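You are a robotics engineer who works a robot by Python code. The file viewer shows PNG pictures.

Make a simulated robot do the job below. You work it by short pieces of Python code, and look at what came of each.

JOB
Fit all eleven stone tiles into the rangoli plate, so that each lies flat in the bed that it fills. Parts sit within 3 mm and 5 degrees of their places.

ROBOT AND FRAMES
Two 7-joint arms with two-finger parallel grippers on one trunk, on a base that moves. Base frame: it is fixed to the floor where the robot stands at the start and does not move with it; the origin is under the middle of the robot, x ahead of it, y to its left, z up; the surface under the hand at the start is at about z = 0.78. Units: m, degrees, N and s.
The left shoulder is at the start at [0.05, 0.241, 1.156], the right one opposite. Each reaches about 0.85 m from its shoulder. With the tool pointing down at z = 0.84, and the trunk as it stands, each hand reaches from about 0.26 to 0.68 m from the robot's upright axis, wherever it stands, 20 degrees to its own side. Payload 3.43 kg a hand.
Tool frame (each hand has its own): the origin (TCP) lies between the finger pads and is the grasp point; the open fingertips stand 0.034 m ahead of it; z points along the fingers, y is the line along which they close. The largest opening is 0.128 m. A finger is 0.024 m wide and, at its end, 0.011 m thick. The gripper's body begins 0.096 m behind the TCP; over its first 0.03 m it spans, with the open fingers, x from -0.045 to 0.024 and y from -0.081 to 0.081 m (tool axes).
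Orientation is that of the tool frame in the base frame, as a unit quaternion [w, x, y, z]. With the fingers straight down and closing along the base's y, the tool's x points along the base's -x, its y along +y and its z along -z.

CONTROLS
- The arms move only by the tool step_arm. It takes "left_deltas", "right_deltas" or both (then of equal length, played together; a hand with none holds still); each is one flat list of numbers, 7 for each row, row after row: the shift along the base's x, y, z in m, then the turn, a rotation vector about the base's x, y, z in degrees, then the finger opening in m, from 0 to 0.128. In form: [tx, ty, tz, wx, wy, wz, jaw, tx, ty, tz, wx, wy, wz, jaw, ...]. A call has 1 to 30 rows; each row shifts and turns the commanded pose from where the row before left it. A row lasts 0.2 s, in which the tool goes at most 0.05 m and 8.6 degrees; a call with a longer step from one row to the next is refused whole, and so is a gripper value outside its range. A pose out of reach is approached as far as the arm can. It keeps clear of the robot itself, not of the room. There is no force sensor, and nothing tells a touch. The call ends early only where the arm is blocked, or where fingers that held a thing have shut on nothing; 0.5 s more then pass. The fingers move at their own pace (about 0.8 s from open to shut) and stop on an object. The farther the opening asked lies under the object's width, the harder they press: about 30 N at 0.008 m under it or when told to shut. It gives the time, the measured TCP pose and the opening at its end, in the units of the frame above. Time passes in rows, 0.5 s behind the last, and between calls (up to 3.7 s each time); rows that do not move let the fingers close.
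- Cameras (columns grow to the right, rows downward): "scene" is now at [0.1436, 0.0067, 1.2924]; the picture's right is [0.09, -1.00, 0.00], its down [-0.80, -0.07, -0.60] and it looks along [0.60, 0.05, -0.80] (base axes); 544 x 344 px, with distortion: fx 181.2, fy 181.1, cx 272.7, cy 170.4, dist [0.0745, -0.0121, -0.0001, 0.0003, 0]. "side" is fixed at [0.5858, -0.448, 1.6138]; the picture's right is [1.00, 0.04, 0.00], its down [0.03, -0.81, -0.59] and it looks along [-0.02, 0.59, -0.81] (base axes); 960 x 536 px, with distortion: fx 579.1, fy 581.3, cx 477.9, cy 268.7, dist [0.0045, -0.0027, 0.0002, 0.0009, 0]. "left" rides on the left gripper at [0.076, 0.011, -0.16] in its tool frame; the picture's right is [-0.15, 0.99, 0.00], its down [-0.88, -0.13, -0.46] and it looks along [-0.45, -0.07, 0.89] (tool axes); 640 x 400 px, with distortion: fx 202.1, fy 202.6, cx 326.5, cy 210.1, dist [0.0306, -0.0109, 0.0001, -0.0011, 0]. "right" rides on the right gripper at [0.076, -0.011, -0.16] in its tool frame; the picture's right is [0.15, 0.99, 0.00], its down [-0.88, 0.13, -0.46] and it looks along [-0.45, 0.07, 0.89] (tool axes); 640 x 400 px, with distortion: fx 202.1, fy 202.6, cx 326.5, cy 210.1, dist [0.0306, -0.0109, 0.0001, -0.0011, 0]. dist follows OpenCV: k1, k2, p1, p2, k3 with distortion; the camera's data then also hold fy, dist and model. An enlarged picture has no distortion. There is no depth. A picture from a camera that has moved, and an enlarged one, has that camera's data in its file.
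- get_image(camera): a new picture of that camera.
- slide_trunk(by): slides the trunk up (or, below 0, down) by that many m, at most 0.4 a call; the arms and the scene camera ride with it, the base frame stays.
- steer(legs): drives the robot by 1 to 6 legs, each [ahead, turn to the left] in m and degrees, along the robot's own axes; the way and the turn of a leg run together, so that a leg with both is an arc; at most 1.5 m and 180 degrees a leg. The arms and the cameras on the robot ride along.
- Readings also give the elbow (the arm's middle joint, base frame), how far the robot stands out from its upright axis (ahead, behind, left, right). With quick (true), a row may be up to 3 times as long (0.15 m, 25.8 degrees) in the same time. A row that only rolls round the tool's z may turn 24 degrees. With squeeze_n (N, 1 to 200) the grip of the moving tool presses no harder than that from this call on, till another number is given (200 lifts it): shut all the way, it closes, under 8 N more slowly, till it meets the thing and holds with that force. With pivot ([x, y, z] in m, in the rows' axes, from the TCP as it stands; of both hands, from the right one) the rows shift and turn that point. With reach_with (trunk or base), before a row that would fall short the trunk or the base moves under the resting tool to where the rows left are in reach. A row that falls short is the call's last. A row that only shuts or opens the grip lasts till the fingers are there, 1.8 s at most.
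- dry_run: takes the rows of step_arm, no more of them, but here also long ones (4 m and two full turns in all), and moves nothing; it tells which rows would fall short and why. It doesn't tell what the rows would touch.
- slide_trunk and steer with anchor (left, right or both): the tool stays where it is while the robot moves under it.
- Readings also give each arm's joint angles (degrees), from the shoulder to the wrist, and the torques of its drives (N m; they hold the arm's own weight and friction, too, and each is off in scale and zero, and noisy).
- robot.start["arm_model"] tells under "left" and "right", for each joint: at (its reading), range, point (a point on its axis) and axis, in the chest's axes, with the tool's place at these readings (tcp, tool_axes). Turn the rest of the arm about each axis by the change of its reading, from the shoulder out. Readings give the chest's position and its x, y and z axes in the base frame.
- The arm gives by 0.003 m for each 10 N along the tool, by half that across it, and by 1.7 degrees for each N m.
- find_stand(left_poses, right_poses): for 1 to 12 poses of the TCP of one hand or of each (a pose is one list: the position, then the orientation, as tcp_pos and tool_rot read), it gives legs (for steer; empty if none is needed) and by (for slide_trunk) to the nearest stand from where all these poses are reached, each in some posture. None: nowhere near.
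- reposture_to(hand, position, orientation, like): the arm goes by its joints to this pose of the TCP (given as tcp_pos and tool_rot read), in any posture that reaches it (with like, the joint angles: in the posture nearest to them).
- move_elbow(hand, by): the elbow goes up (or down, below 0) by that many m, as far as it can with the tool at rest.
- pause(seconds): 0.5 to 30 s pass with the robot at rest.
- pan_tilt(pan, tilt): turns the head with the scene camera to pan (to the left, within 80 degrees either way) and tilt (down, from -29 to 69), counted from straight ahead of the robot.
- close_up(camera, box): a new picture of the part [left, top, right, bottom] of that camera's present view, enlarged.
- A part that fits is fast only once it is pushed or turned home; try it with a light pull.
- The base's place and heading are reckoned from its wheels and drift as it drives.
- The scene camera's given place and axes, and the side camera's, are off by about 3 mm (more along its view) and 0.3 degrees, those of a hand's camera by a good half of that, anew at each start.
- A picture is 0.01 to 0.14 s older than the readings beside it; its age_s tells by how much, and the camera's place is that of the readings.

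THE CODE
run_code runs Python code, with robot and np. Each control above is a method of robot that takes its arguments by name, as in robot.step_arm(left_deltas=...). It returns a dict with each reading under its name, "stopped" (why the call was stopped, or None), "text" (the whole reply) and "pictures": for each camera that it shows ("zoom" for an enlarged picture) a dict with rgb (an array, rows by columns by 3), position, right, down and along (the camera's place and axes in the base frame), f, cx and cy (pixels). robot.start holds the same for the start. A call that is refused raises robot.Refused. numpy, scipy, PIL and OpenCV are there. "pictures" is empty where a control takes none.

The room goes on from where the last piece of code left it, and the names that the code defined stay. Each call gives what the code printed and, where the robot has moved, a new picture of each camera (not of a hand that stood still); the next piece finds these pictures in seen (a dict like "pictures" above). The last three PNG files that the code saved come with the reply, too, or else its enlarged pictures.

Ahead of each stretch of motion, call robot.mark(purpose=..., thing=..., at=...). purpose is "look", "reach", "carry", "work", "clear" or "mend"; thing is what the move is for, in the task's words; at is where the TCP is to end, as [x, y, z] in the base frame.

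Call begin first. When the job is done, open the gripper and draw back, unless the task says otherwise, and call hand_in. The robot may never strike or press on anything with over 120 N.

Request:
begin()

```text
The code runs in /workdir/runs/start0.
time: 0.0
left_tcp_pos: [0.4819, 0.3553, 1.0888]
left_tool_rot: [0.0, 0.001, 1.0, 0.001]
left_opening: 0.128
left_joint angles: [-37.9, 133.7, 41.6, 84.6, 123.3, -88.3, 22.9]
left_joint torques: [10.85, 4.56, 5.76, -2.93, 0.06, 0.03, -0.02]
left_elbow: [0.1958, 0.4539, 1.3247]
right_tcp_pos: [0.4362, -0.0588, 1.0969]
right_tool_rot: [0.0, 0.0, 1.0, 0.0]
right_opening: 0.1281
right_joint angles: [100.0, 18.0, -70.1, 89.0, -80.1, 112.8, -105.3]
right_joint torques: [18.35, 0.61, 6.76, -1.13, -0.03, -0.04, 0.02]
right_elbow: [0.3463, -0.3195, 1.2155]
trunk travel left (down, up): [-0.327, 0.074]
robot x, y, heading: [0.003, -0.0019, 0.1]
stands out: [0.527, 0.28, 0.528, 0.386]
chest position: [-0.0006, -0.0002, 1.1559]
chest axes: [[1.0, 0.0, 0.0], [0.0, 1.0, 0.0], [0.0, 0.0, 1.0]]
head pan, tilt: [5.2, 53.2]
at 0 s; pictures: scene, right, left, side
```

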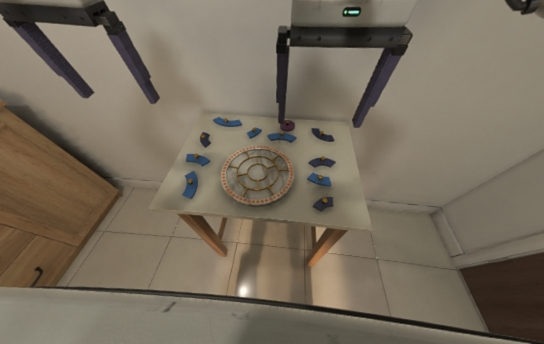

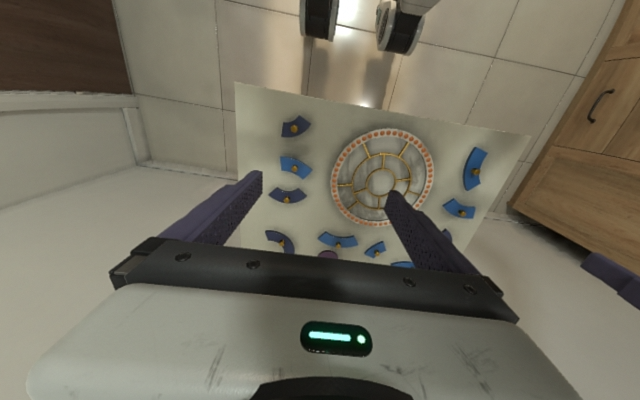

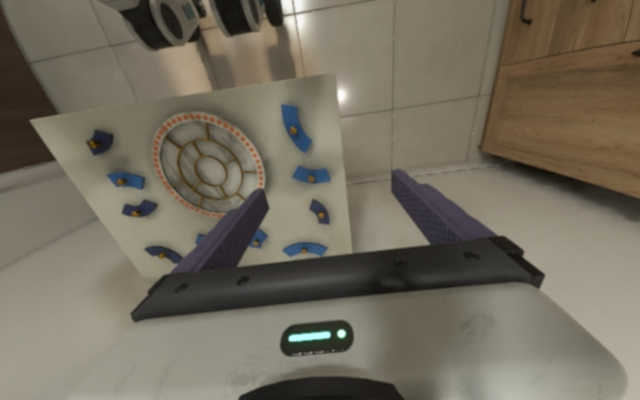

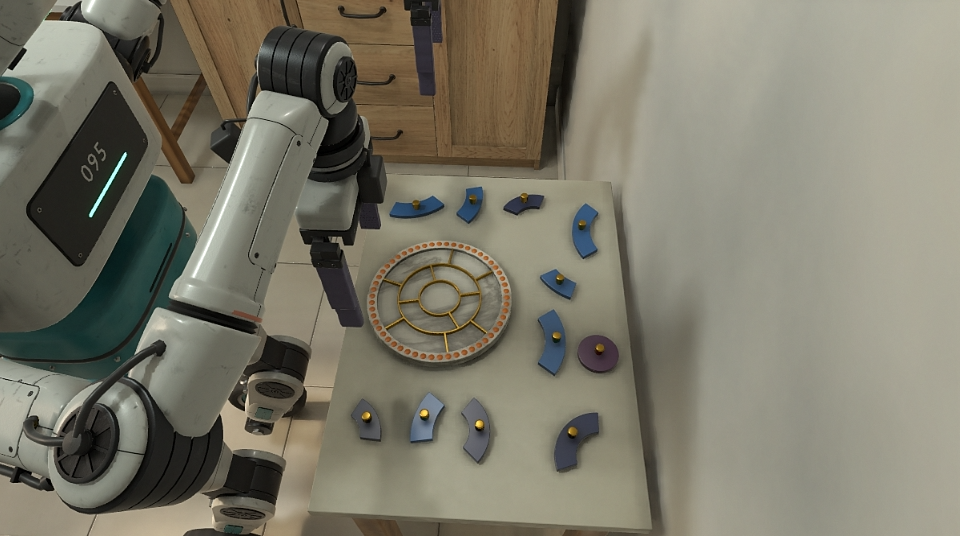

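```python
import cv2, os, json
from PIL import Image
print(robot.start.keys())
for k,v in robot.start['pictures'].items():
    print(k,{a:(b if a!='rgb' else b.shape) for a,b in v.items()})
print(robot.start['arm_model'])
r=robot.close_up(camera='side',box=[355,225,525,375])
print(r['text'])
z=r['pictures']['zoom'];print({a:(b if a!='rgb' else b.shape) for a,b in z.items()})
zp=z
r=robot.close_up(camera='side',box=[330,170,650,490])
zall=r['pictures']['zoom']
```

```text
dict_keys(['stopped', 'text', 'time', 'left_tcp_pos', 'left_tool_rot', 'left_opening', 'left_joint angles', 'left_joint torques', 'left_elbow', 'right_tcp_pos', 'right_tool_rot', 'right_opening', 'right_joint angles', 'right_joint torques', 'right_elbow', 'trunk travel left (down, up)', 'robot x, y, heading', 'stands out', 'chest position', 'chest axes', 'head pan, tilt', 'pictures', 'arm_model'])
scene {'position': array([0.1436, 0.0067, 1.2924]), 'right': array([ 0.0913, -0.9958,  0.    ]), 'down': array([-0.7973, -0.0731, -0.5991]), 'along': array([ 0.5966,  0.0547, -0.8006]), 'f': 181.2, 'cx': 272.7, 'cy': 170.4, 'fy': 181.1, 'dist': array([ 0.0745, -0.0121, -0.0001,  0.0003,  0.    ]), 'model': 'radial', 'age_s': 0.129, 'rgb': (344, 544, 3)}
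right {'position': array([ 0.363 , -0.0691,  1.258 ]), 'right': array([-1.456e-01,  9.893e-01, -5.000e-04]), 'down': array([0.8805, 0.1298, 0.456 ]), 'along': array([ 0.4513,  0.0659, -0.8899]), 'f': 202.1, 'cx': 326.5, 'cy': 210.1, 'fy': 202.6, 'dist': array([ 0.0306, -0.0109,  0.0001, -0.0011,  0.    ]), 'model': 'radial', 'age_s': 0.117, 'rgb': (400, 640, 3)}
left {'position': array([0.4069, 0.3655, 1.2492]), 'right': array([ 1.457e-01,  9.893e-01, -9.000e-04]), 'down': array([ 0.8806, -0.1293,  0.4558]), 'along': array([ 0.4508, -0.0672, -0.89  ]), 'f': 202.1, 'cx': 326.5, 'cy': 210.1, 'fy': 202.6, 'dist': array([ 0.0306, -0.0109,  0.0001, -0.0011,  0.    ]), 'model': 'radial', 'age_s': 0.117, 'rgb': (400, 640, 3)}
side {'position': array([ 0.5858, -0.448 ,  1.6138]), 'right': array([0.9992, 0.0387, 0.    ]), 'down': array([ 0.0312, -0.8057, -0.5914]), 'along': array([-0.0229,  0.591 , -0.8064]), 'f': 579.1, 'cx': 477.9, 'cy': 268.7, 'fy': 581.3, 'dist': array([ 0.0045, -0.0027,  0.0002,  0.0009,  0.    ]), 'model': 'radial', 'age_s': 0.124, 'rgb': (536, 960, 3)}
{'left': {'at': [-37.93, 133.67, 41.64, 84.59, 123.33, -88.33, 22.91], 'range': [[-66.0, 170.0], [-23.0, 147.0], [-147.0, 147.0], [2.0, 144.0], [-164.0, 164.0], [-115.0, 115.0], [-172.0, 172.0]], 'point': [[0.05, 0.1768, 0.0], [0.05, 0.2412, 0.0], [0.0895, 0.3084, 0.0507], [0.1993, 0.4562, 0.1672], [0.2945, 0.4342, 0.1755], [0.4824, 0.3549, 0.1696], [0.4824, 0.3549, 0.1146]], 'axis': [[0.0, -1.0, 0.0], [0.7888, 0.0, -0.6147], [-0.4244, -0.7233, -0.5446], [0.1918, 0.516, -0.8348], [-0.921, 0.3885, 0.0286], [-0.3887, -0.9214, -0.0006], [-0.0007, -0.0004, 1.0]], 'slides': [False, False, False, False, False, False, False], 'tcp': [0.4825, 0.355, -0.0664], 'tool_axes': [[-1.0, -0.0006, -0.0007], [-0.0006, 1.0, 0.0004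], [0.0007, 0.0004, -1.0]]}, 'right': {'at': [99.97, 17.98, -70.12, 89.01, -80.12, 112.83, -105.29], 'range': [[-66.0, 170.0], [-23.0, 147.0], [-147.0, 147.0], [2.0, 144.0], [-164.0, 164.0], [-115.0, 115.0], [-172.0, 172.0]], 'point': [[0.05, -0.1767, 0.0], [0.05, -0.2411, 0.0], [0.1371, -0.2699, 0.0153], [0.3449, -0.3189, 0.0588], [0.3869, -0.2401, 0.0992], [0.4365, -0.0587, 0.1783], [0.4365, -0.0587, 0.1233]], 'axis': [[0.0, -1.0, 0.0], [0.1732, 0.0, -0.9849], [0.9368, -0.3087, 0.1647], [-0.2662, -0.3234, 0.908], [0.2431, 0.8891, 0.3879], [-0.9646, 0.2637, 0.0], [0.0, 0.0, -1.0]], 'slides': [False, False, False, False, False, False, False], 'tcp': [0.4365, -0.0587, -0.0577], 'tool_axes': [[-1.0, 0.0, 0.0], [0.0, 1.0, 0.0], [0.0, 0.0, -1.0]]}}
3.60 times; it has an f, cx and cy of its own
{'position': array([ 0.5858, -0.448 ,  1.6138]), 'right': array([0.9992, 0.0387, 0.    ]), 'down': array([ 0.0312, -0.8057, -0.5914]), 'along': array([-0.0229,  0.591 , -0.8064]), 'f': 2082.4, 'cx': 616.3, 'cy': 156.6, 'age_s': 0.124, 'rgb': (538, 960, 3)}
at 0 s; pictures: 002_zoom.png, 003_zoom.png
```

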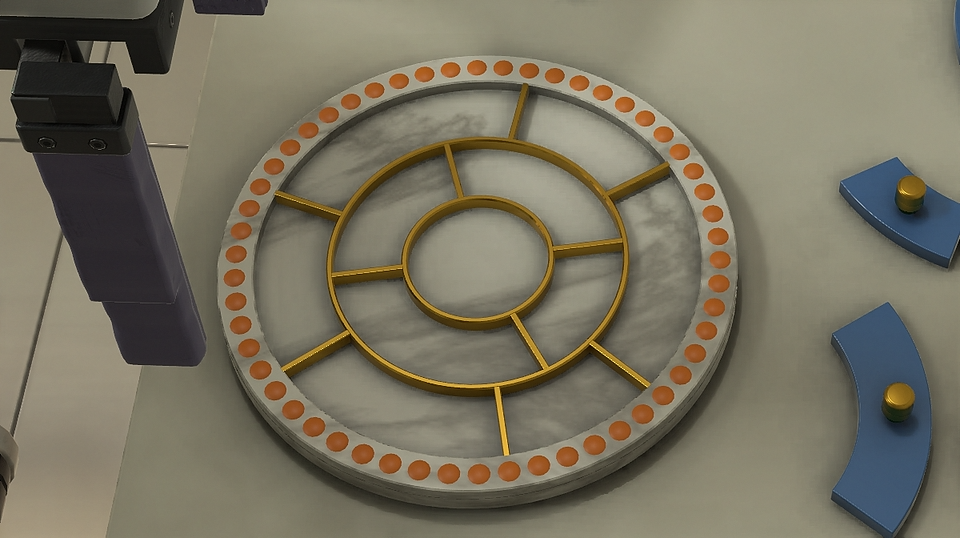

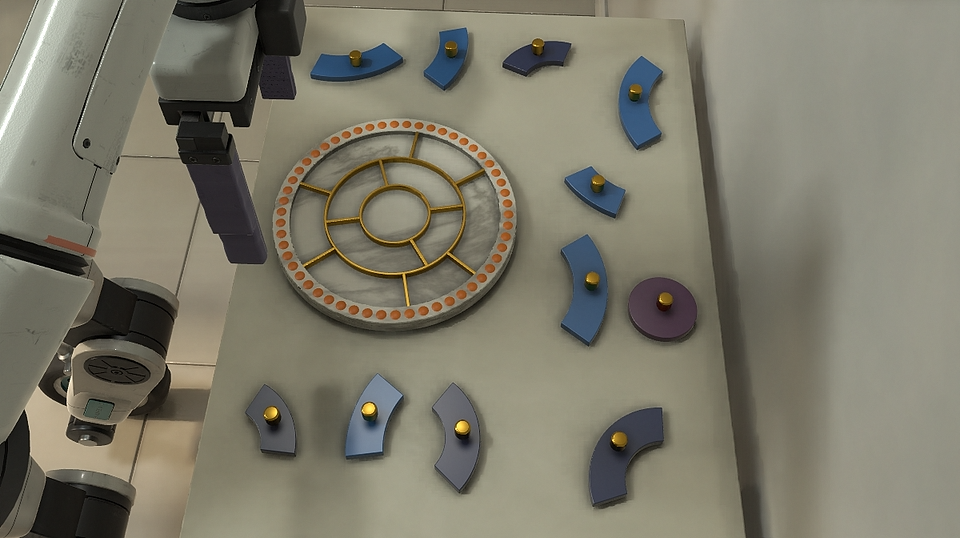

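```python
def camR(p):
    R=np.array([p['right'],p['down'],p['along']],float)
    u,s,vt=np.linalg.svd(R); return u@vt
def proj(p,X):
    X=np.asarray(X,float); sh=X.shape[:-1]
    Y=(X.reshape(-1,3)-p['position'])@camR(p).T
    x=Y[:,0]/Y[:,2]; y=Y[:,1]/Y[:,2]
    if 'dist' in p:
        k1,k2,p1,p2,k3=p['dist']; r2=x*x+y*y; d=1+k1*r2+k2*r2**2+k3*r2**3
        x,y=x*d+2*p1*x*y+p2*(r2+2*x*x), y*d+p1*(r2+2*y*y)+2*p2*x*y
    return np.stack([p['f']*x+p['cx'],p.get('fy',p['f'])*y+p['cy']],-1).reshape(sh+(2,))
def ray(p,uv):
    uv=np.asarray(uv,float).reshape(-1,2)
    K=np.array([[p['f'],0,p['cx']],[0,p.get('fy',p['f']),p['cy']],[0,0,1]])
    n=cv2.undistortPointsIter(uv.reshape(-1,1,2),K,np.array(p.get('dist',np.zeros(5)),float),None,None,(3,50,1e-9)).reshape(-1,2)
    d=np.c_[n,np.ones(len(n))]@camR(p)
    return d/np.linalg.norm(d,axis=1)[:,None]
def onz(p,uv,z):
    d=ray(p,uv); t=(z-p['position'][2])/d[:,2]
    return p['position']+d*t[:,None]
def tri(obs):
    A=np.zeros((3,3));b=np.zeros(3)
    for p,uv in obs:
        d=ray(p,uv)[0]; M=np.eye(3)-np.outer(d,d); A+=M; b+=M@p['position']
    X=np.linalg.solve(A,b)
    res=[np.linalg.norm(np.cross(ray(p,uv)[0],X-p['position'])) for p,uv in obs]
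    return X,res
def ortho(p,c,half,z,res=0.00025):
    # picture: right = +x, up = +y
    n=int(round(2*half/res))
    xs=c[0]+(np.arange(n)-(n-1)/2)*res; ys=c[1]-(np.arange(n)-(n-1)/2)*res
    X,Y=np.meshgrid(xs,ys)
    uv=proj(p,np.stack([X,Y,np.full_like(X,z)],-1)).astype(np.float32)
    return cv2.remap(p['rgb'],uv[...,0],uv[...,1],cv2.INTER_CUBIC)
def save(n,im): Image.fromarray(np.ascontiguousarray(im)).save(n)
S0=robot.start['pictures']
tpx=dict(A=(416,207),B=(471,204),C=(524,203),D=(585,230),E=(559,283),F=(553,341),G=(598,353),H=(575,440),I=(477,430),J=(427,418),K=(367,420))
ZS={}
for k,(u,v) in tpx.items():
    ZS[k]=robot.close_up(camera='side',box=[u-80,v-45,u+80,v+45])['pictures']['zoom']
    print(k,onz(S0['side'],(u,v),0.79).round(3),ZS[k]['f'])
ZP=robot.close_up(camera='side',box=[360,236,520,370])['pictures']['zoom']
ZSc=robot.close_up(camera='scene',box=[170,108,350,220])['pictures']['zoom']
ZR=robot.close_up(camera='right',box=[240,105,500,270])['pictures']['zoom']
ZL=robot.close_up(camera='left',box=[75,95,345,270])['pictures']['zoom']
save('a.png',ZSc['rgb']);save('b.png',ZR['rgb']);save('c.png',ZL['rgb'])
```

```text
A [[0.438 0.297 0.79 ]] 3472.6
B [[0.543 0.309 0.79 ]] 3472.6
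C [[0.645 0.315 0.79 ]] 3469.4
D [[0.757 0.252 0.79 ]] 3472.6
E [[0.704 0.131 0.79 ]] 3472.6
F [[0.689 0.016 0.79 ]] 3472.6
G [[ 0.76  -0.003  0.79 ]] 3472.6
H [[ 0.715 -0.145  0.79 ]] 3472.6
I [[ 0.572 -0.136  0.79 ]] 3472.6
J [[ 0.497 -0.121  0.79 ]] 3472.6
K [[ 0.409 -0.127  0.79 ]] 3472.6
at 0 s; pictures: a.png, b.png, c.png
```

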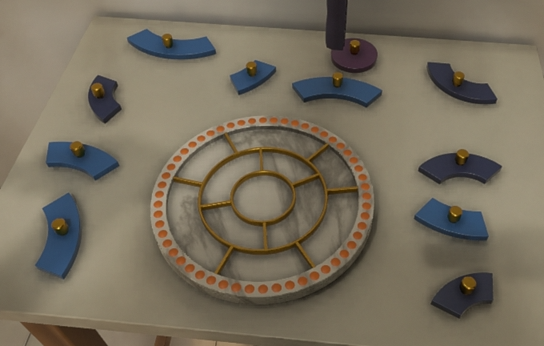

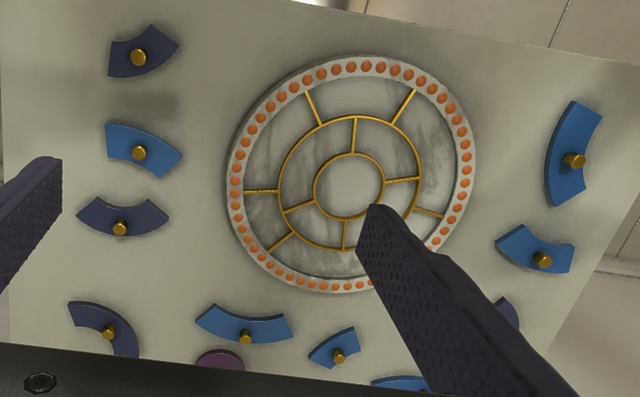

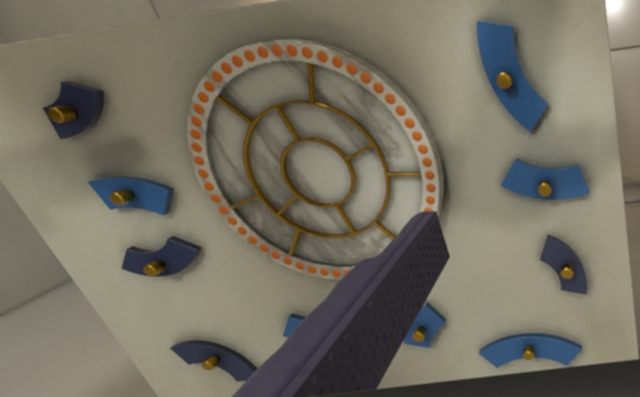

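```python
ims=[ZS[k]['rgb'][19:519,230:730] for k in 'ABCDEFGHIJK']
ims.append(np.zeros_like(ims[0]))
save('a.png',np.vstack([np.hstack(ims[0:3]),np.hstack(ims[3:6])]))
save('b.png',np.vstack([np.hstack(ims[6:9]),np.hstack(ims[9:12])]))
save('c.png',ZP['rgb'])
```

```text
at 0 s; pictures: a.png, b.png, c.png
```

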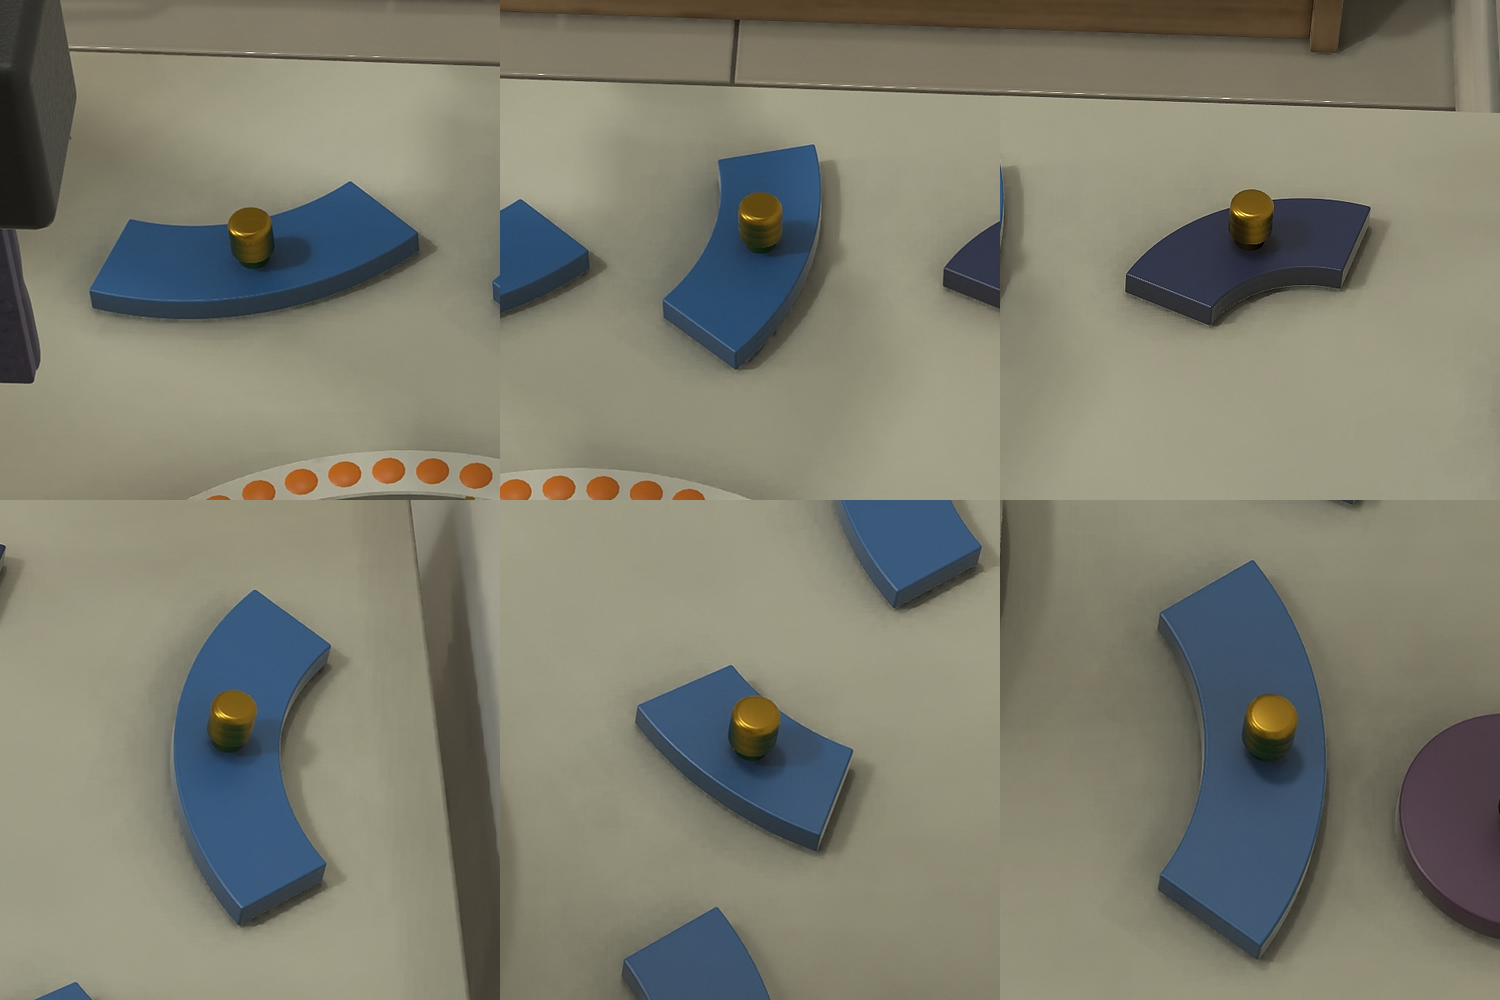

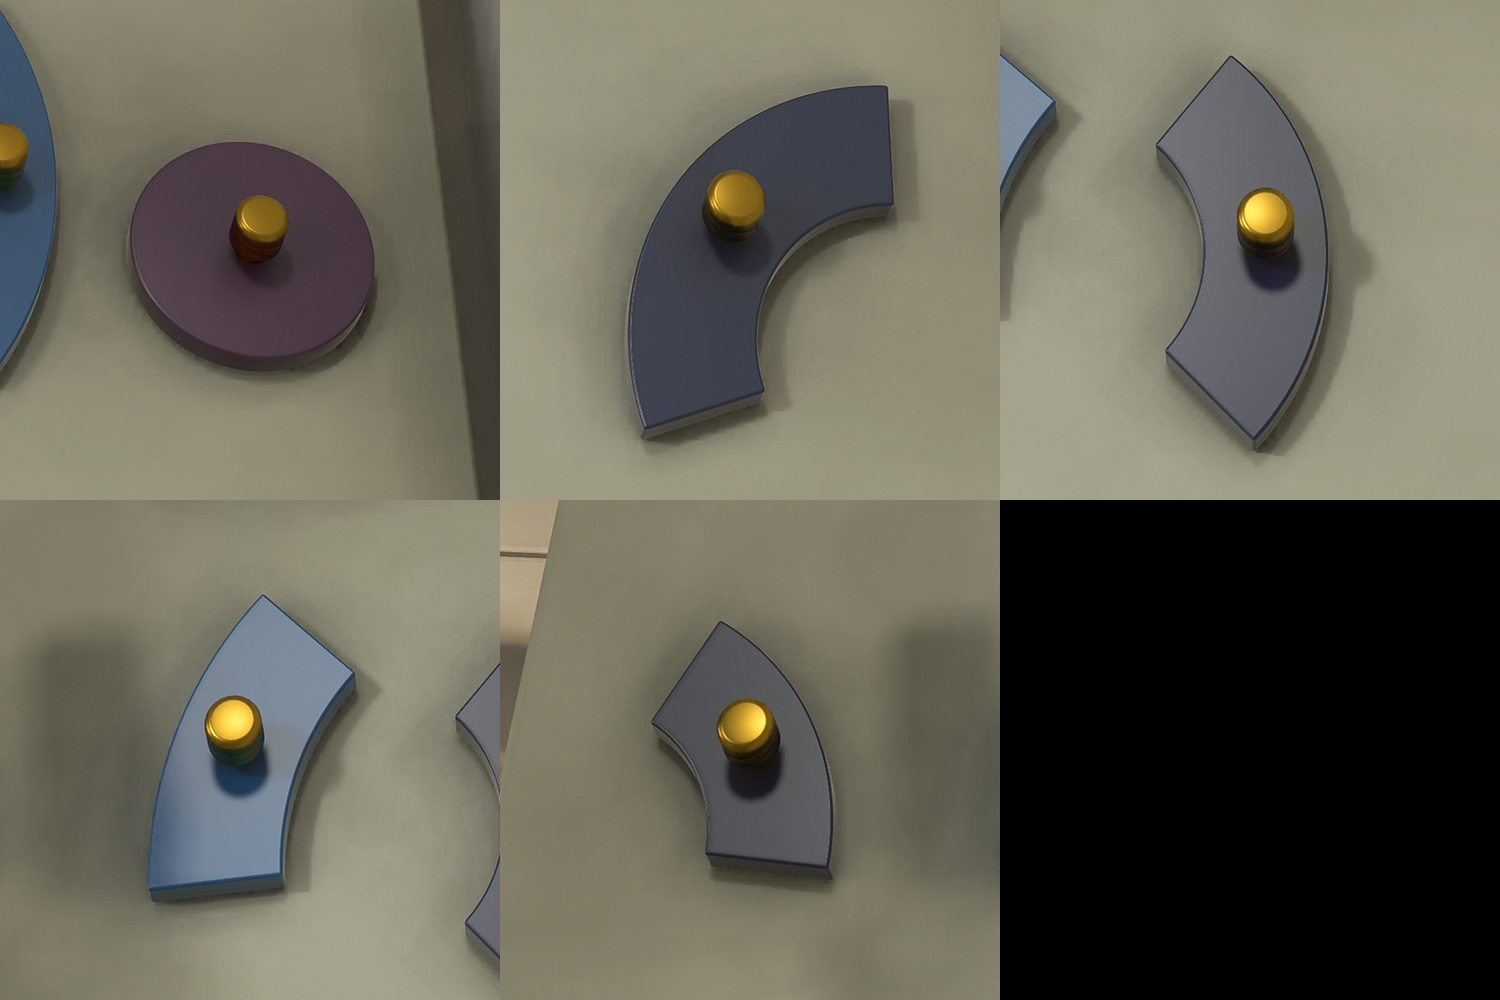

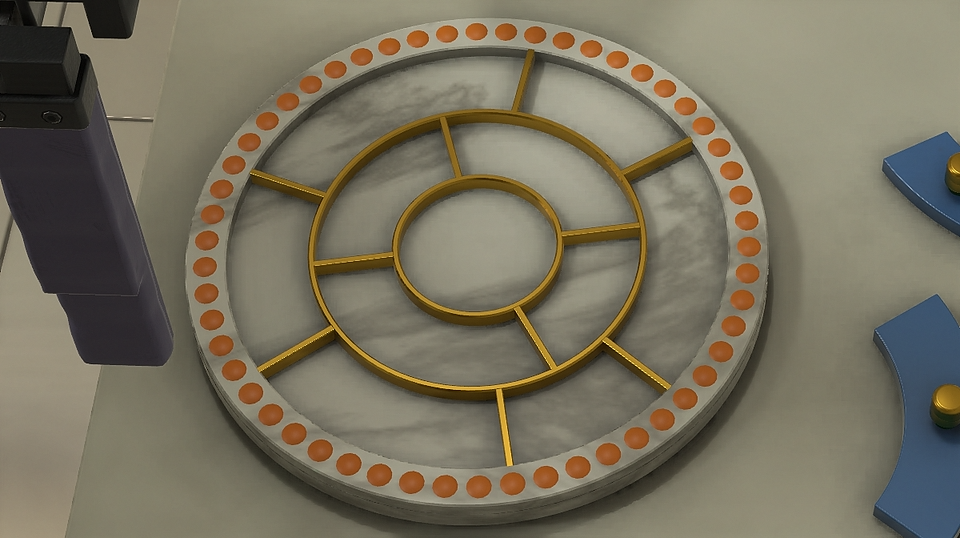

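```python
raw=dict(A=((0,0),[(130,220),(351,182),(91,292),(418,234)]),
B=((500,0),[(719,160),(664,302),(814,145),(737,353)]),
C=((1000,0),[(1213,308),(1341,271),(1126,275),(1370,207)]),
D=((0,500),[(330,647),(325,867),(255,590),(241,909)]),
E=((500,500),[(732,665),(853,749),(636,707),(818,836)]),
F=((1000,500),[(1159,614),(1159,876),(1253,560),(1259,945)]),
H=((500,0),[(893,204),(764,391),(887,86),(645,428)]),
I=((1000,0),[(1157,146),(1166,350),(1231,56),(1255,439)]),
J=((0,500),[(354,674),(282,874),(263,595),(150,888)]),
K=((500,500),[(652,722),(706,853),(721,621),(829,867)]))
cor={k:np.array(v[1],float)-v[0]+(230,19) for k,v in raw.items()}
np.set_printoptions(precision=4,suppress=True,linewidth=150)
# triangulations
for name,obs in dict(
 A_o0=[(ZS['A'],cor['A'][2]),(ZR,(573,100)),(ZL,(477,21)),(ZSc,(63,278))],
 A_o1=[(ZS['A'],cor['A'][3]),(ZR,(553,207)),(ZL,(532,130)),(ZSc,(69,193))],
 K_o1=[(ZS['K'],cor['K'][3]),(ZR,(108,77)),(ZSc,(493,302))],
 K_o0=[(ZS['K'],cor['K'][2]),(ZR,(179,44)),(ZSc,(433,298))],
 J_o0=[(ZS['J'],cor['J'][2]),(ZR,(181,154)),(ZL,(171,188)),(ZSc,(416,216))],
 J_o1=[(ZS['J'],cor['J'][3]),(ZR,(105,122)),(ZL,(89,181)),(ZSc,(488,237))],
 F_o0=[(ZS['F'],cor['F'][2]),(ZR,(294,337)),(ZSc,(292,85))],
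 F_o1=[(ZS['F'],cor['F'][3]),(ZR,(195,322)),(ZSc,(382,90))],
 D_o0=[(ZS['D'],cor['D'][2]),(ZL,(582,347)),(ZSc,(126,39))],
 D_o1=[(ZS['D'],cor['D'][3]),(ZL,(480,351)),(ZSc,(216,51))],
 ctr=[(ZP,(478,247)),(ZR,(349,186)),(ZL,(318,173)),(ZSc,(263,197))],
 ).items():
    print(name,*tri(obs)[:1],np.array(tri(obs)[1])*1000)
for k in cor:
    P=onz(ZS[k],cor[k],0.788)[:,:2]
    a=P[2]-P[0];b=P[3]-P[1]
    print(k,np.linalg.norm(a).round(4),np.linalg.norm(b).round(4),np.linalg.norm(P[0]-P[1]).round(4),np.linalg.norm(P[2]-P[3]).round(4),np.degrees(np.arccos(a@b/np.linalg.norm(a)/np.linalg.norm(b))).round(1))
pc=onz(ZP,(478,247),0.797)[0];print(pc)
save('a.png',ortho(ZP,pc,0.13,0.797))
save('b.png',ortho(zall,(0.58,0.08),0.3,0.788,0.0006))
```

```text
A_o0 [0.3914 0.2765 0.7871] [2.8915 6.4856 1.2419 4.6243]
A_o1 [0.4936 0.3057 0.7887] [2.4012 7.572  1.979  4.7493]
K_o1 [ 0.4283 -0.1567  0.7668] [ 8.5969 14.0975 14.8959]
K_o0 [ 0.3988 -0.0946  0.792 ] [1.8236 3.1931 2.5791]
J_o0 [ 0.4975 -0.0801  0.7874] [1.7018 4.7435 2.5976 1.6897]
J_o1 [ 0.4771 -0.1562  0.789 ] [0.6986 3.2546 1.2573 2.2366]
F_o0 [0.694  0.0761 0.7898] [1.7536 5.444  4.1675]
F_o1 [ 0.6903 -0.0422  0.7922] [1.2088 4.0085 4.0028]
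D_o0 [0.7606 0.3188 0.7916] [2.7953 3.6409 3.9194]
D_o1 [0.7489 0.1906 0.7896] [1.4226 2.0684 1.7832]
ctr [0.5014 0.087  0.798 ] [1.1647 4.6829 1.2213 3.6299]
A 0.0324 0.0321 0.0724 0.1057 62.2
B 0.0319 0.0316 0.0643 0.0935 54.7
C 0.0307 0.0301 0.0445 0.0854 84.4
D 0.0323 0.0315 0.0896 0.1304 79.7
E 0.033 0.0328 0.0445 0.0666 39.2
F 0.0327 0.0318 0.0808 0.1185 71.6
H 0.0304 0.0301 0.0581 0.108 110.9
I 0.0302 0.0303 0.0517 0.0971 97.5
J 0.0321 0.032 0.0537 0.0797 47.9
K 0.0302 0.0305 0.0376 0.072 68.9
[0.5002 0.088  0.797 ]
at 0 s; pictures: a.png, b.png
```

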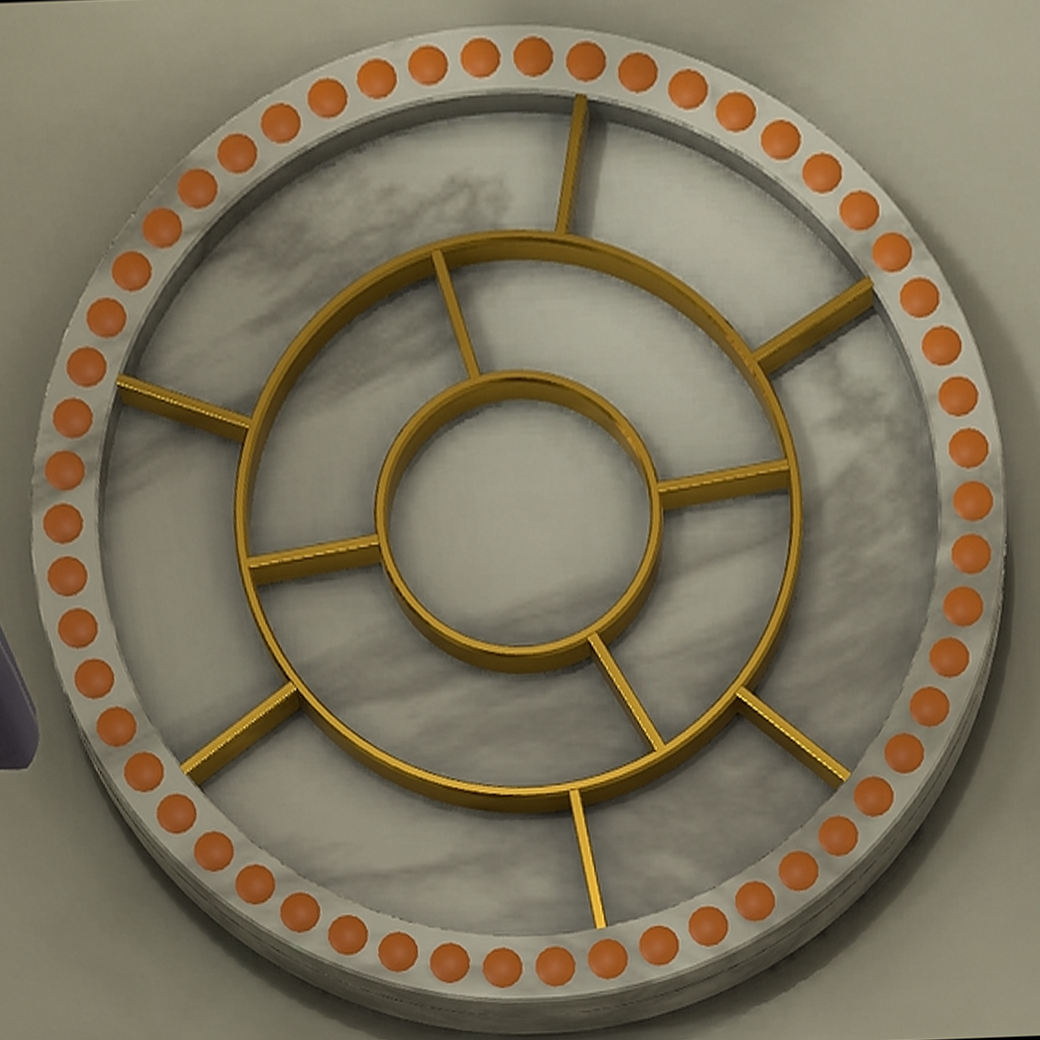

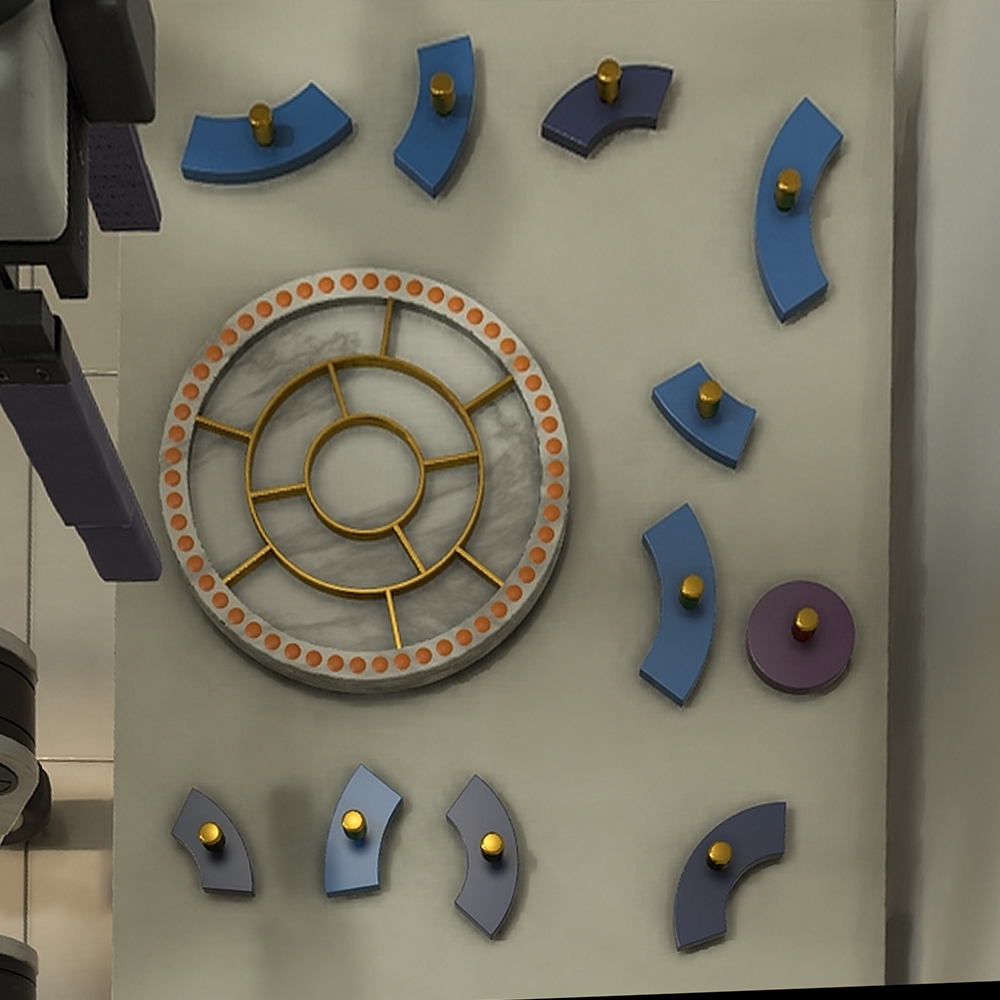

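```python
sd=S0['side']
def ony(p,uv,y):
    d=ray(p,uv); t=(y-p['position'][1])/d[:,1]
    return (p['position']+d*t[:,None])[0]
print('table corners',onz(sd,[(309,511),(651,529),(611,182),(389,175)],0.78))
for uv in [(197,240),(160,178),(161,140),(75,305)]:
    print(uv,[ony(sd,uv,y) for y in (-0.1,0,0.1)])
print('wheels side',onz(sd,[(311,350),(285,462)],0.1))
print('wheels R',onz(S0['right'],[(302,35),(333,40),(378,48),(408,55)],0.08))
print('legs scene',onz(S0['scene'],[(225,256),(310,267)],0.0))
print(robot.find_stand(left_poses=[[0.757,0.252,0.83,0,0,1,0],[0.438,0.297,0.83,0,0,1,0],[0.415,0.073,0.84,0,0,1,0]],right_poses=[[0.76,-0.003,0.83,0,0,1,0],[0.409,-0.127,0.83,0,0,1,0],[0.547,0.162,0.84,0,0,1,0]])['text'])
print(robot.find_stand(left_poses=[[0.757,0.252,0.83,0,0,1,0]],right_poses=[[0.76,-0.003,0.83,0,0,1,0]])['text'])
a=robot.close_up(camera='side',box=[0,100,480,536])['pictures']['zoom']
b=robot.close_up(camera='left',box=[0,0,320,200])['pictures']['zoom']
c=robot.close_up(camera='scene',box=[130,170,400,344])['pictures']['zoom']
```

```text
table corners [[ 0.3471 -0.2547  0.78  ]
 [ 0.8108 -0.2592  0.78  ]
 [ 0.8202  0.3879  0.78  ]
 [ 0.3731  0.3904  0.78  ]]
(197, 240) [array([ 0.2962, -0.1   ,  1.1719]), array([0.213 , 0.    , 1.0449]), array([0.1297, 0.1   , 0.918 ])]
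(160, 178) [array([ 0.2973, -0.1   ,  1.2565]), array([0.2144, 0.    , 1.1538]), array([0.1315, 0.1   , 1.0512])]
(161, 140) [array([ 0.3175, -0.1   ,  1.2997]), array([0.2404, 0.    , 1.2094]), array([0.1633, 0.1   , 1.1191])]
(75, 305) [array([ 0.1006, -0.1   ,  1.0427]), array([-0.0388,  0.    ,  0.8786]), array([-0.1782,  0.1   ,  0.7145])]
wheels side [[0.0637 0.3474 0.1   ]
 [0.0644 0.0204 0.1   ]]
wheels R [[ 0.1048 -0.2181  0.08  ]
 [ 0.1014 -0.0778  0.08  ]
 [ 0.0996  0.1314  0.08  ]
 [ 0.1048  0.2762  0.08  ]]
legs scene [[ 0.3875  0.3398  0.    ]
 [ 0.3745 -0.2068  0.    ]]
legs: None
by: None
legs: None
by: None
at 0 s; pictures: scene, side, 021_zoom.png, 022_zoom.png, 023_zoom.png
```

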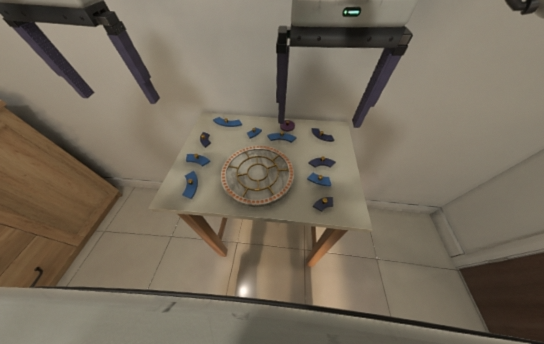

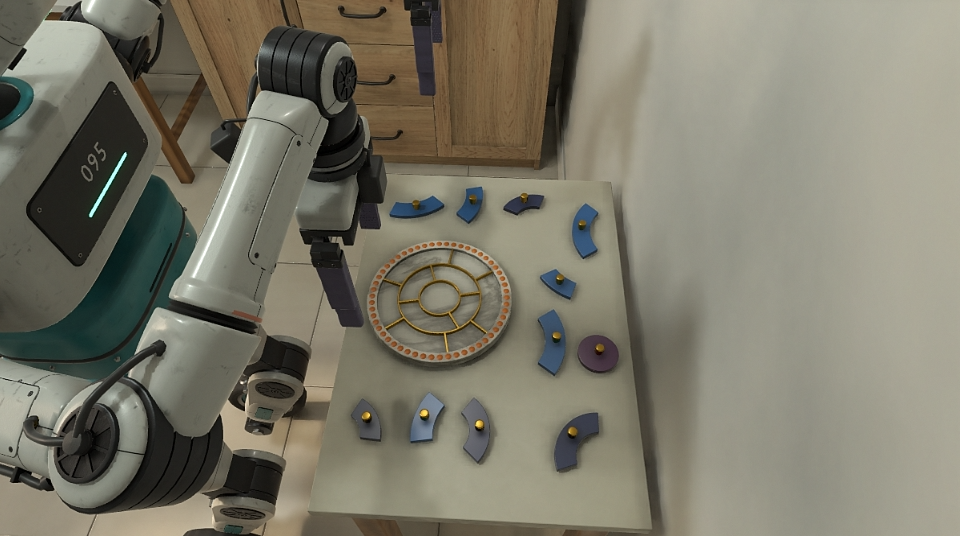

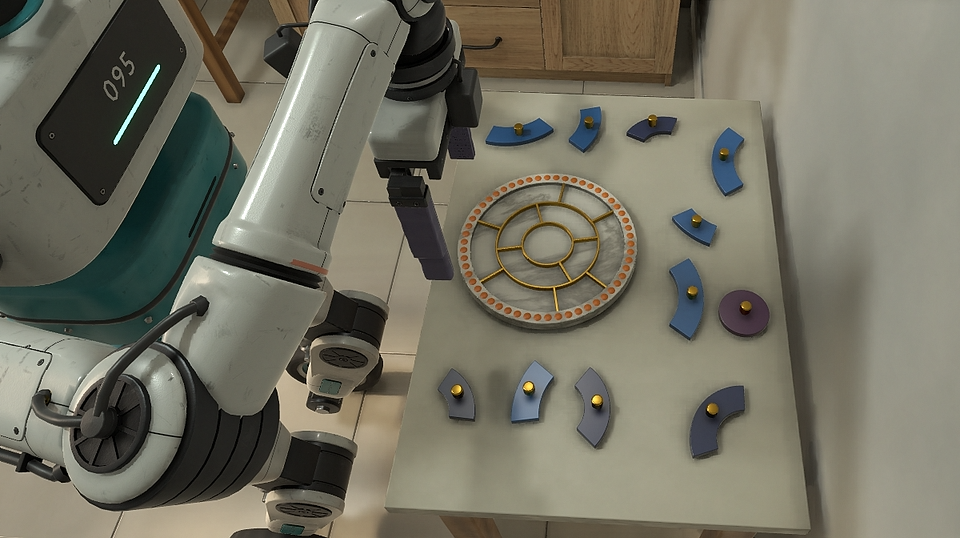

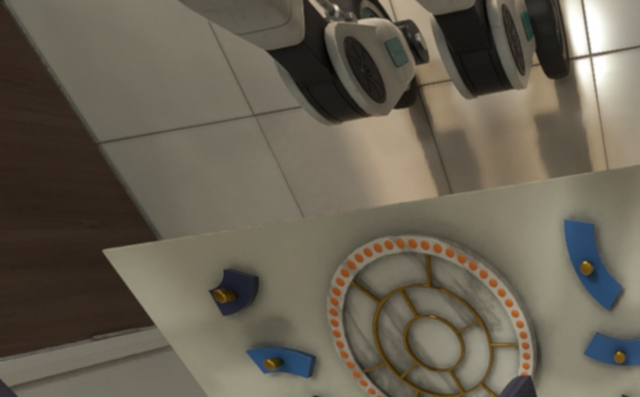

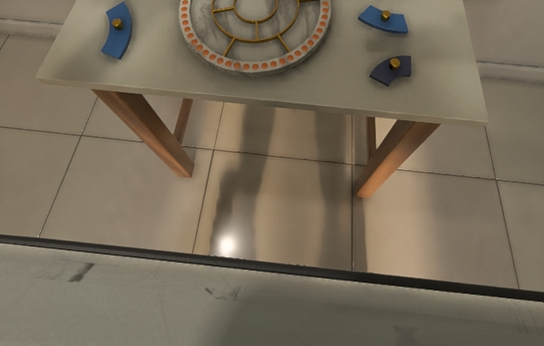

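```python
print('kneeL',tri([(sd,(310,352)),(S0['right'],(402,53)),(S0['left'],(243,30))]))
print('kneeR',tri([(sd,(285,465)),(S0['right'],(320,39)),(S0['left'],(155,48))]))
for h,p in [('left',[0.757,0.252,0.825]),('right',[0.76,-0.005,0.825]),('left',[0.76,-0.005,0.825]),('right',[0.71,-0.14,0.825]),('left',[0.704,0.131,0.825]),('right',[0.409,-0.127,0.825]),('right',[0.547,0.162,0.835])]:
    print(h,p,robot.find_stand(**{h+'_poses':[p+[0,0,1,0]]})['text'].replace('\n','; '))
    d=np.array(p)-robot.start[h+'_tcp_pos']
    print('   ',robot.dry_run(**{h+'_deltas':list(d)+[0,0,0,0.04]})['text'])
```

```text
kneeL (array([0.1841, 0.1483, 0.4635]), [np.float64(0.004912340067760446), np.float64(0.005091466294736073), np.float64(0.006469745865543677)])
kneeR (array([ 0.1964, -0.1096,  0.4958]), [np.float64(0.005844767439541661), np.float64(0.0031801482230431706), np.float64(0.006210645500607328)])
left [0.757, 0.252, 0.825] legs: [[0.0, 26.6], [0.1677, 0.0], [0.0, -56.6]]; by: 0.0
    left hand would fall short: row 1 (row 1: joint 1, 2 at its end (1 is at the shoulder); short by 0.242 m and 0.0 degrees; no clear posture reaches the last pose from here; it does with the base 0.2 m ahead and 0.0 to the left; with reach_with the robot looks for a place from which the rows are in reach)
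right [0.76, -0.005, 0.825] legs: [[0.0, 26.6], [0.1677, 0.0], [0.0, 3.4]]; by: 0.0
    right hand would fall short: row 1 (row 1: the arm is stretched; short by 0.179 m and 0.0 degrees; no clear posture reaches the last pose from here; it does with the base 0.2 m ahead and 0.0 to the left and the trunk moved by -0.15; with reach_with the robot looks for a place from which the rows are in reach)
left [0.76, -0.005, 0.825] legs: [[0.075, 0.0], [0.0, -60.0]]; by: 0.0
    left hand would fall short: row 1 (row 1: joint 1, 2 at its end (1 is at the shoulder); short by 0.372 m and 0.0 degrees; no clear posture reaches the last pose from here; it does with the base 0.45 m ahead and 0.0 to the left; with reach_with the robot looks for a place from which the rows are in reach)
right [0.71, -0.14, 0.825] legs: [[0.0, 26.6], [0.1677, 0.0], [0.0, -11.6]]; by: 0.0
    right hand would fall short: row 1 (row 1: the arm is stretched; short by 0.087 m and 0.0 degrees; no clear posture reaches the last pose from here; it does with the base 0.2 m ahead and 0.0 to the left; it does with the tool turned by [0.0, -30.0, 0.0] degrees about the base axes; with reach_with the robot looks for a place from which the rows are in reach)
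left [0.704, 0.131, 0.825] legs: [[0.0, 26.6], [0.1677, 0.0], [0.0, -41.6]]; by: 0.0
    left hand would fall short: row 1 (row 1: joint 1, 2 at its end (1 is at the shoulder); short by 0.249 m and 0.0 degrees; no clear posture reaches the last pose from here; it does with the base 0.1 m ahead and 0.0 to the left and the trunk moved by -0.15; it does with the tool turned by [0.0, -30.0, 0.0] degrees about the base axes; with reach_with the robot looks for a place from which the rows are in reach)
right [0.409, -0.127, 0.825] legs: []; by: 0.0
    every row is in reach
right [0.547, 0.162, 0.835] legs: [[0.0, 26.6], [0.1677, 0.0], [0.0, -26.6]]; by: 0.0
    right hand would fall short: row 1 (row 1: the arm would meet the robot's body; short by 0.082 m and 0.0 degrees; no clear posture reaches the last pose from here; it does with the base 0.2 m ahead and 0.0 to the left; it does with the tool turned by [21.0, -21.0, 0.0] degrees about the base axes; with reach_with the robot looks for a place from which the rows are in reach)
at 0 s; pictures: scene, side
```

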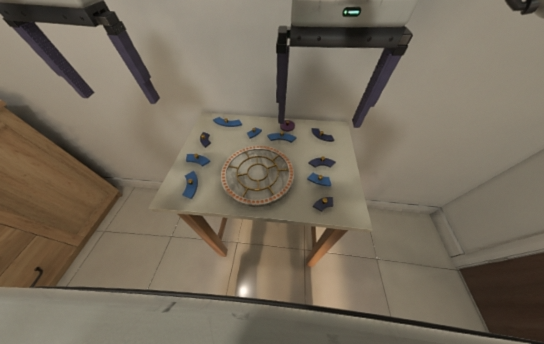

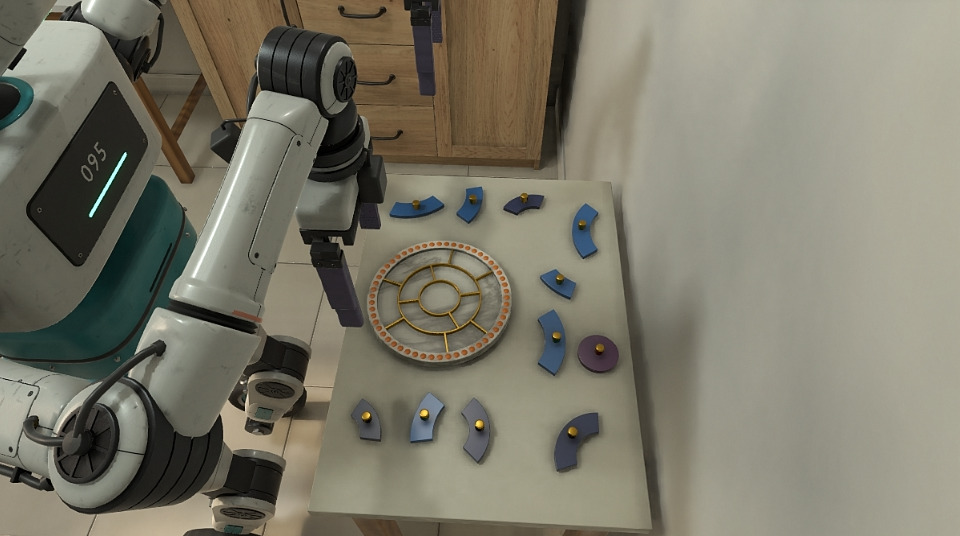

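```python
import time
from scipy.spatial.transform import Rotation as Rot
from scipy.optimize import least_squares
t=time.time()
p0=np.array(robot.start['right_tcp_pos'])
for z in (0.83,):
  print('z',z,'  y=',np.arange(-0.3,0.26,0.05).round(2))
  for x in np.arange(0.68,0.17,-0.04):
    row=''
    for y in np.arange(-0.3,0.26,0.05):
        m=np.array([0.4,-0.2,z+0.03])
        tx=robot.dry_run(right_deltas=list(m-p0)+[0,0,0,0.04]+list(np.array([x,y,z])-m)+[0,0,0,0.04])['text']
        row+=' '+('ok' if 'every row' in tx else 'bo' if 'body' in tx else 'st' if 'stretched' in tx else 'jt' if 'joint' in tx else '??')+('*' if 'every' not in tx and 'no clear' not in tx else ' ')
    print(round(x,2),row)
    if time.time()-t>100: break
print(time.time()-t)
```

```text
z 0.83   y= [-0.3  -0.25 -0.2  -0.15 -0.1  -0.05 -0.    0.05  0.1   0.15  0.2   0.25]
0.68  jt  jt  jt  st  st  st  st  st  st  st  st  bo 
0.64  ok  ok  ok  ok  ok  st  st  st  bo  st  bo  bo 
0.6  ok  ok  ok  ok  ok  ok  ok  st  bo  bo  bo  bo 
0.56  ok  ok  ok  ok  ok  ok  ok  ok  bo  bo  bo  bo 
0.52  ok  ok  ok  ok  ok  ok  ok  ok  ok  bo  bo  bo 
0.48  ok  ok  ok  ok  ok  ok  ok  ok  ok  bo  bo  bo 
0.44  ok  ok  ok  ok  ok  ok  ok  ok  ok  ok  bo  bo 
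0.4  ok  ok  ok  ok  ok  ok  ok  ok  ok  ok  bo  bo 
0.36  ok  ok  ok  ok  ok  ok  ok  ok  ok  ok  bo  bo 
0.32  ok  ok  ok  ok  ok  ok  ok  ok  ok  ok  bo  bo 
0.28  ok  ok  ok  ok  ok  ok  ok  ok  ok  ok  bo  bo 
0.24  jt* jt* jt* ok  ok  ok  ok  ok  ok  ok  bo  bo 
0.2  jt* jt* jt* jt* bo* bo* bo* bo* bo* bo  bo  bo 
65.9638900756836
at 0 s; pictures: scene, side
```

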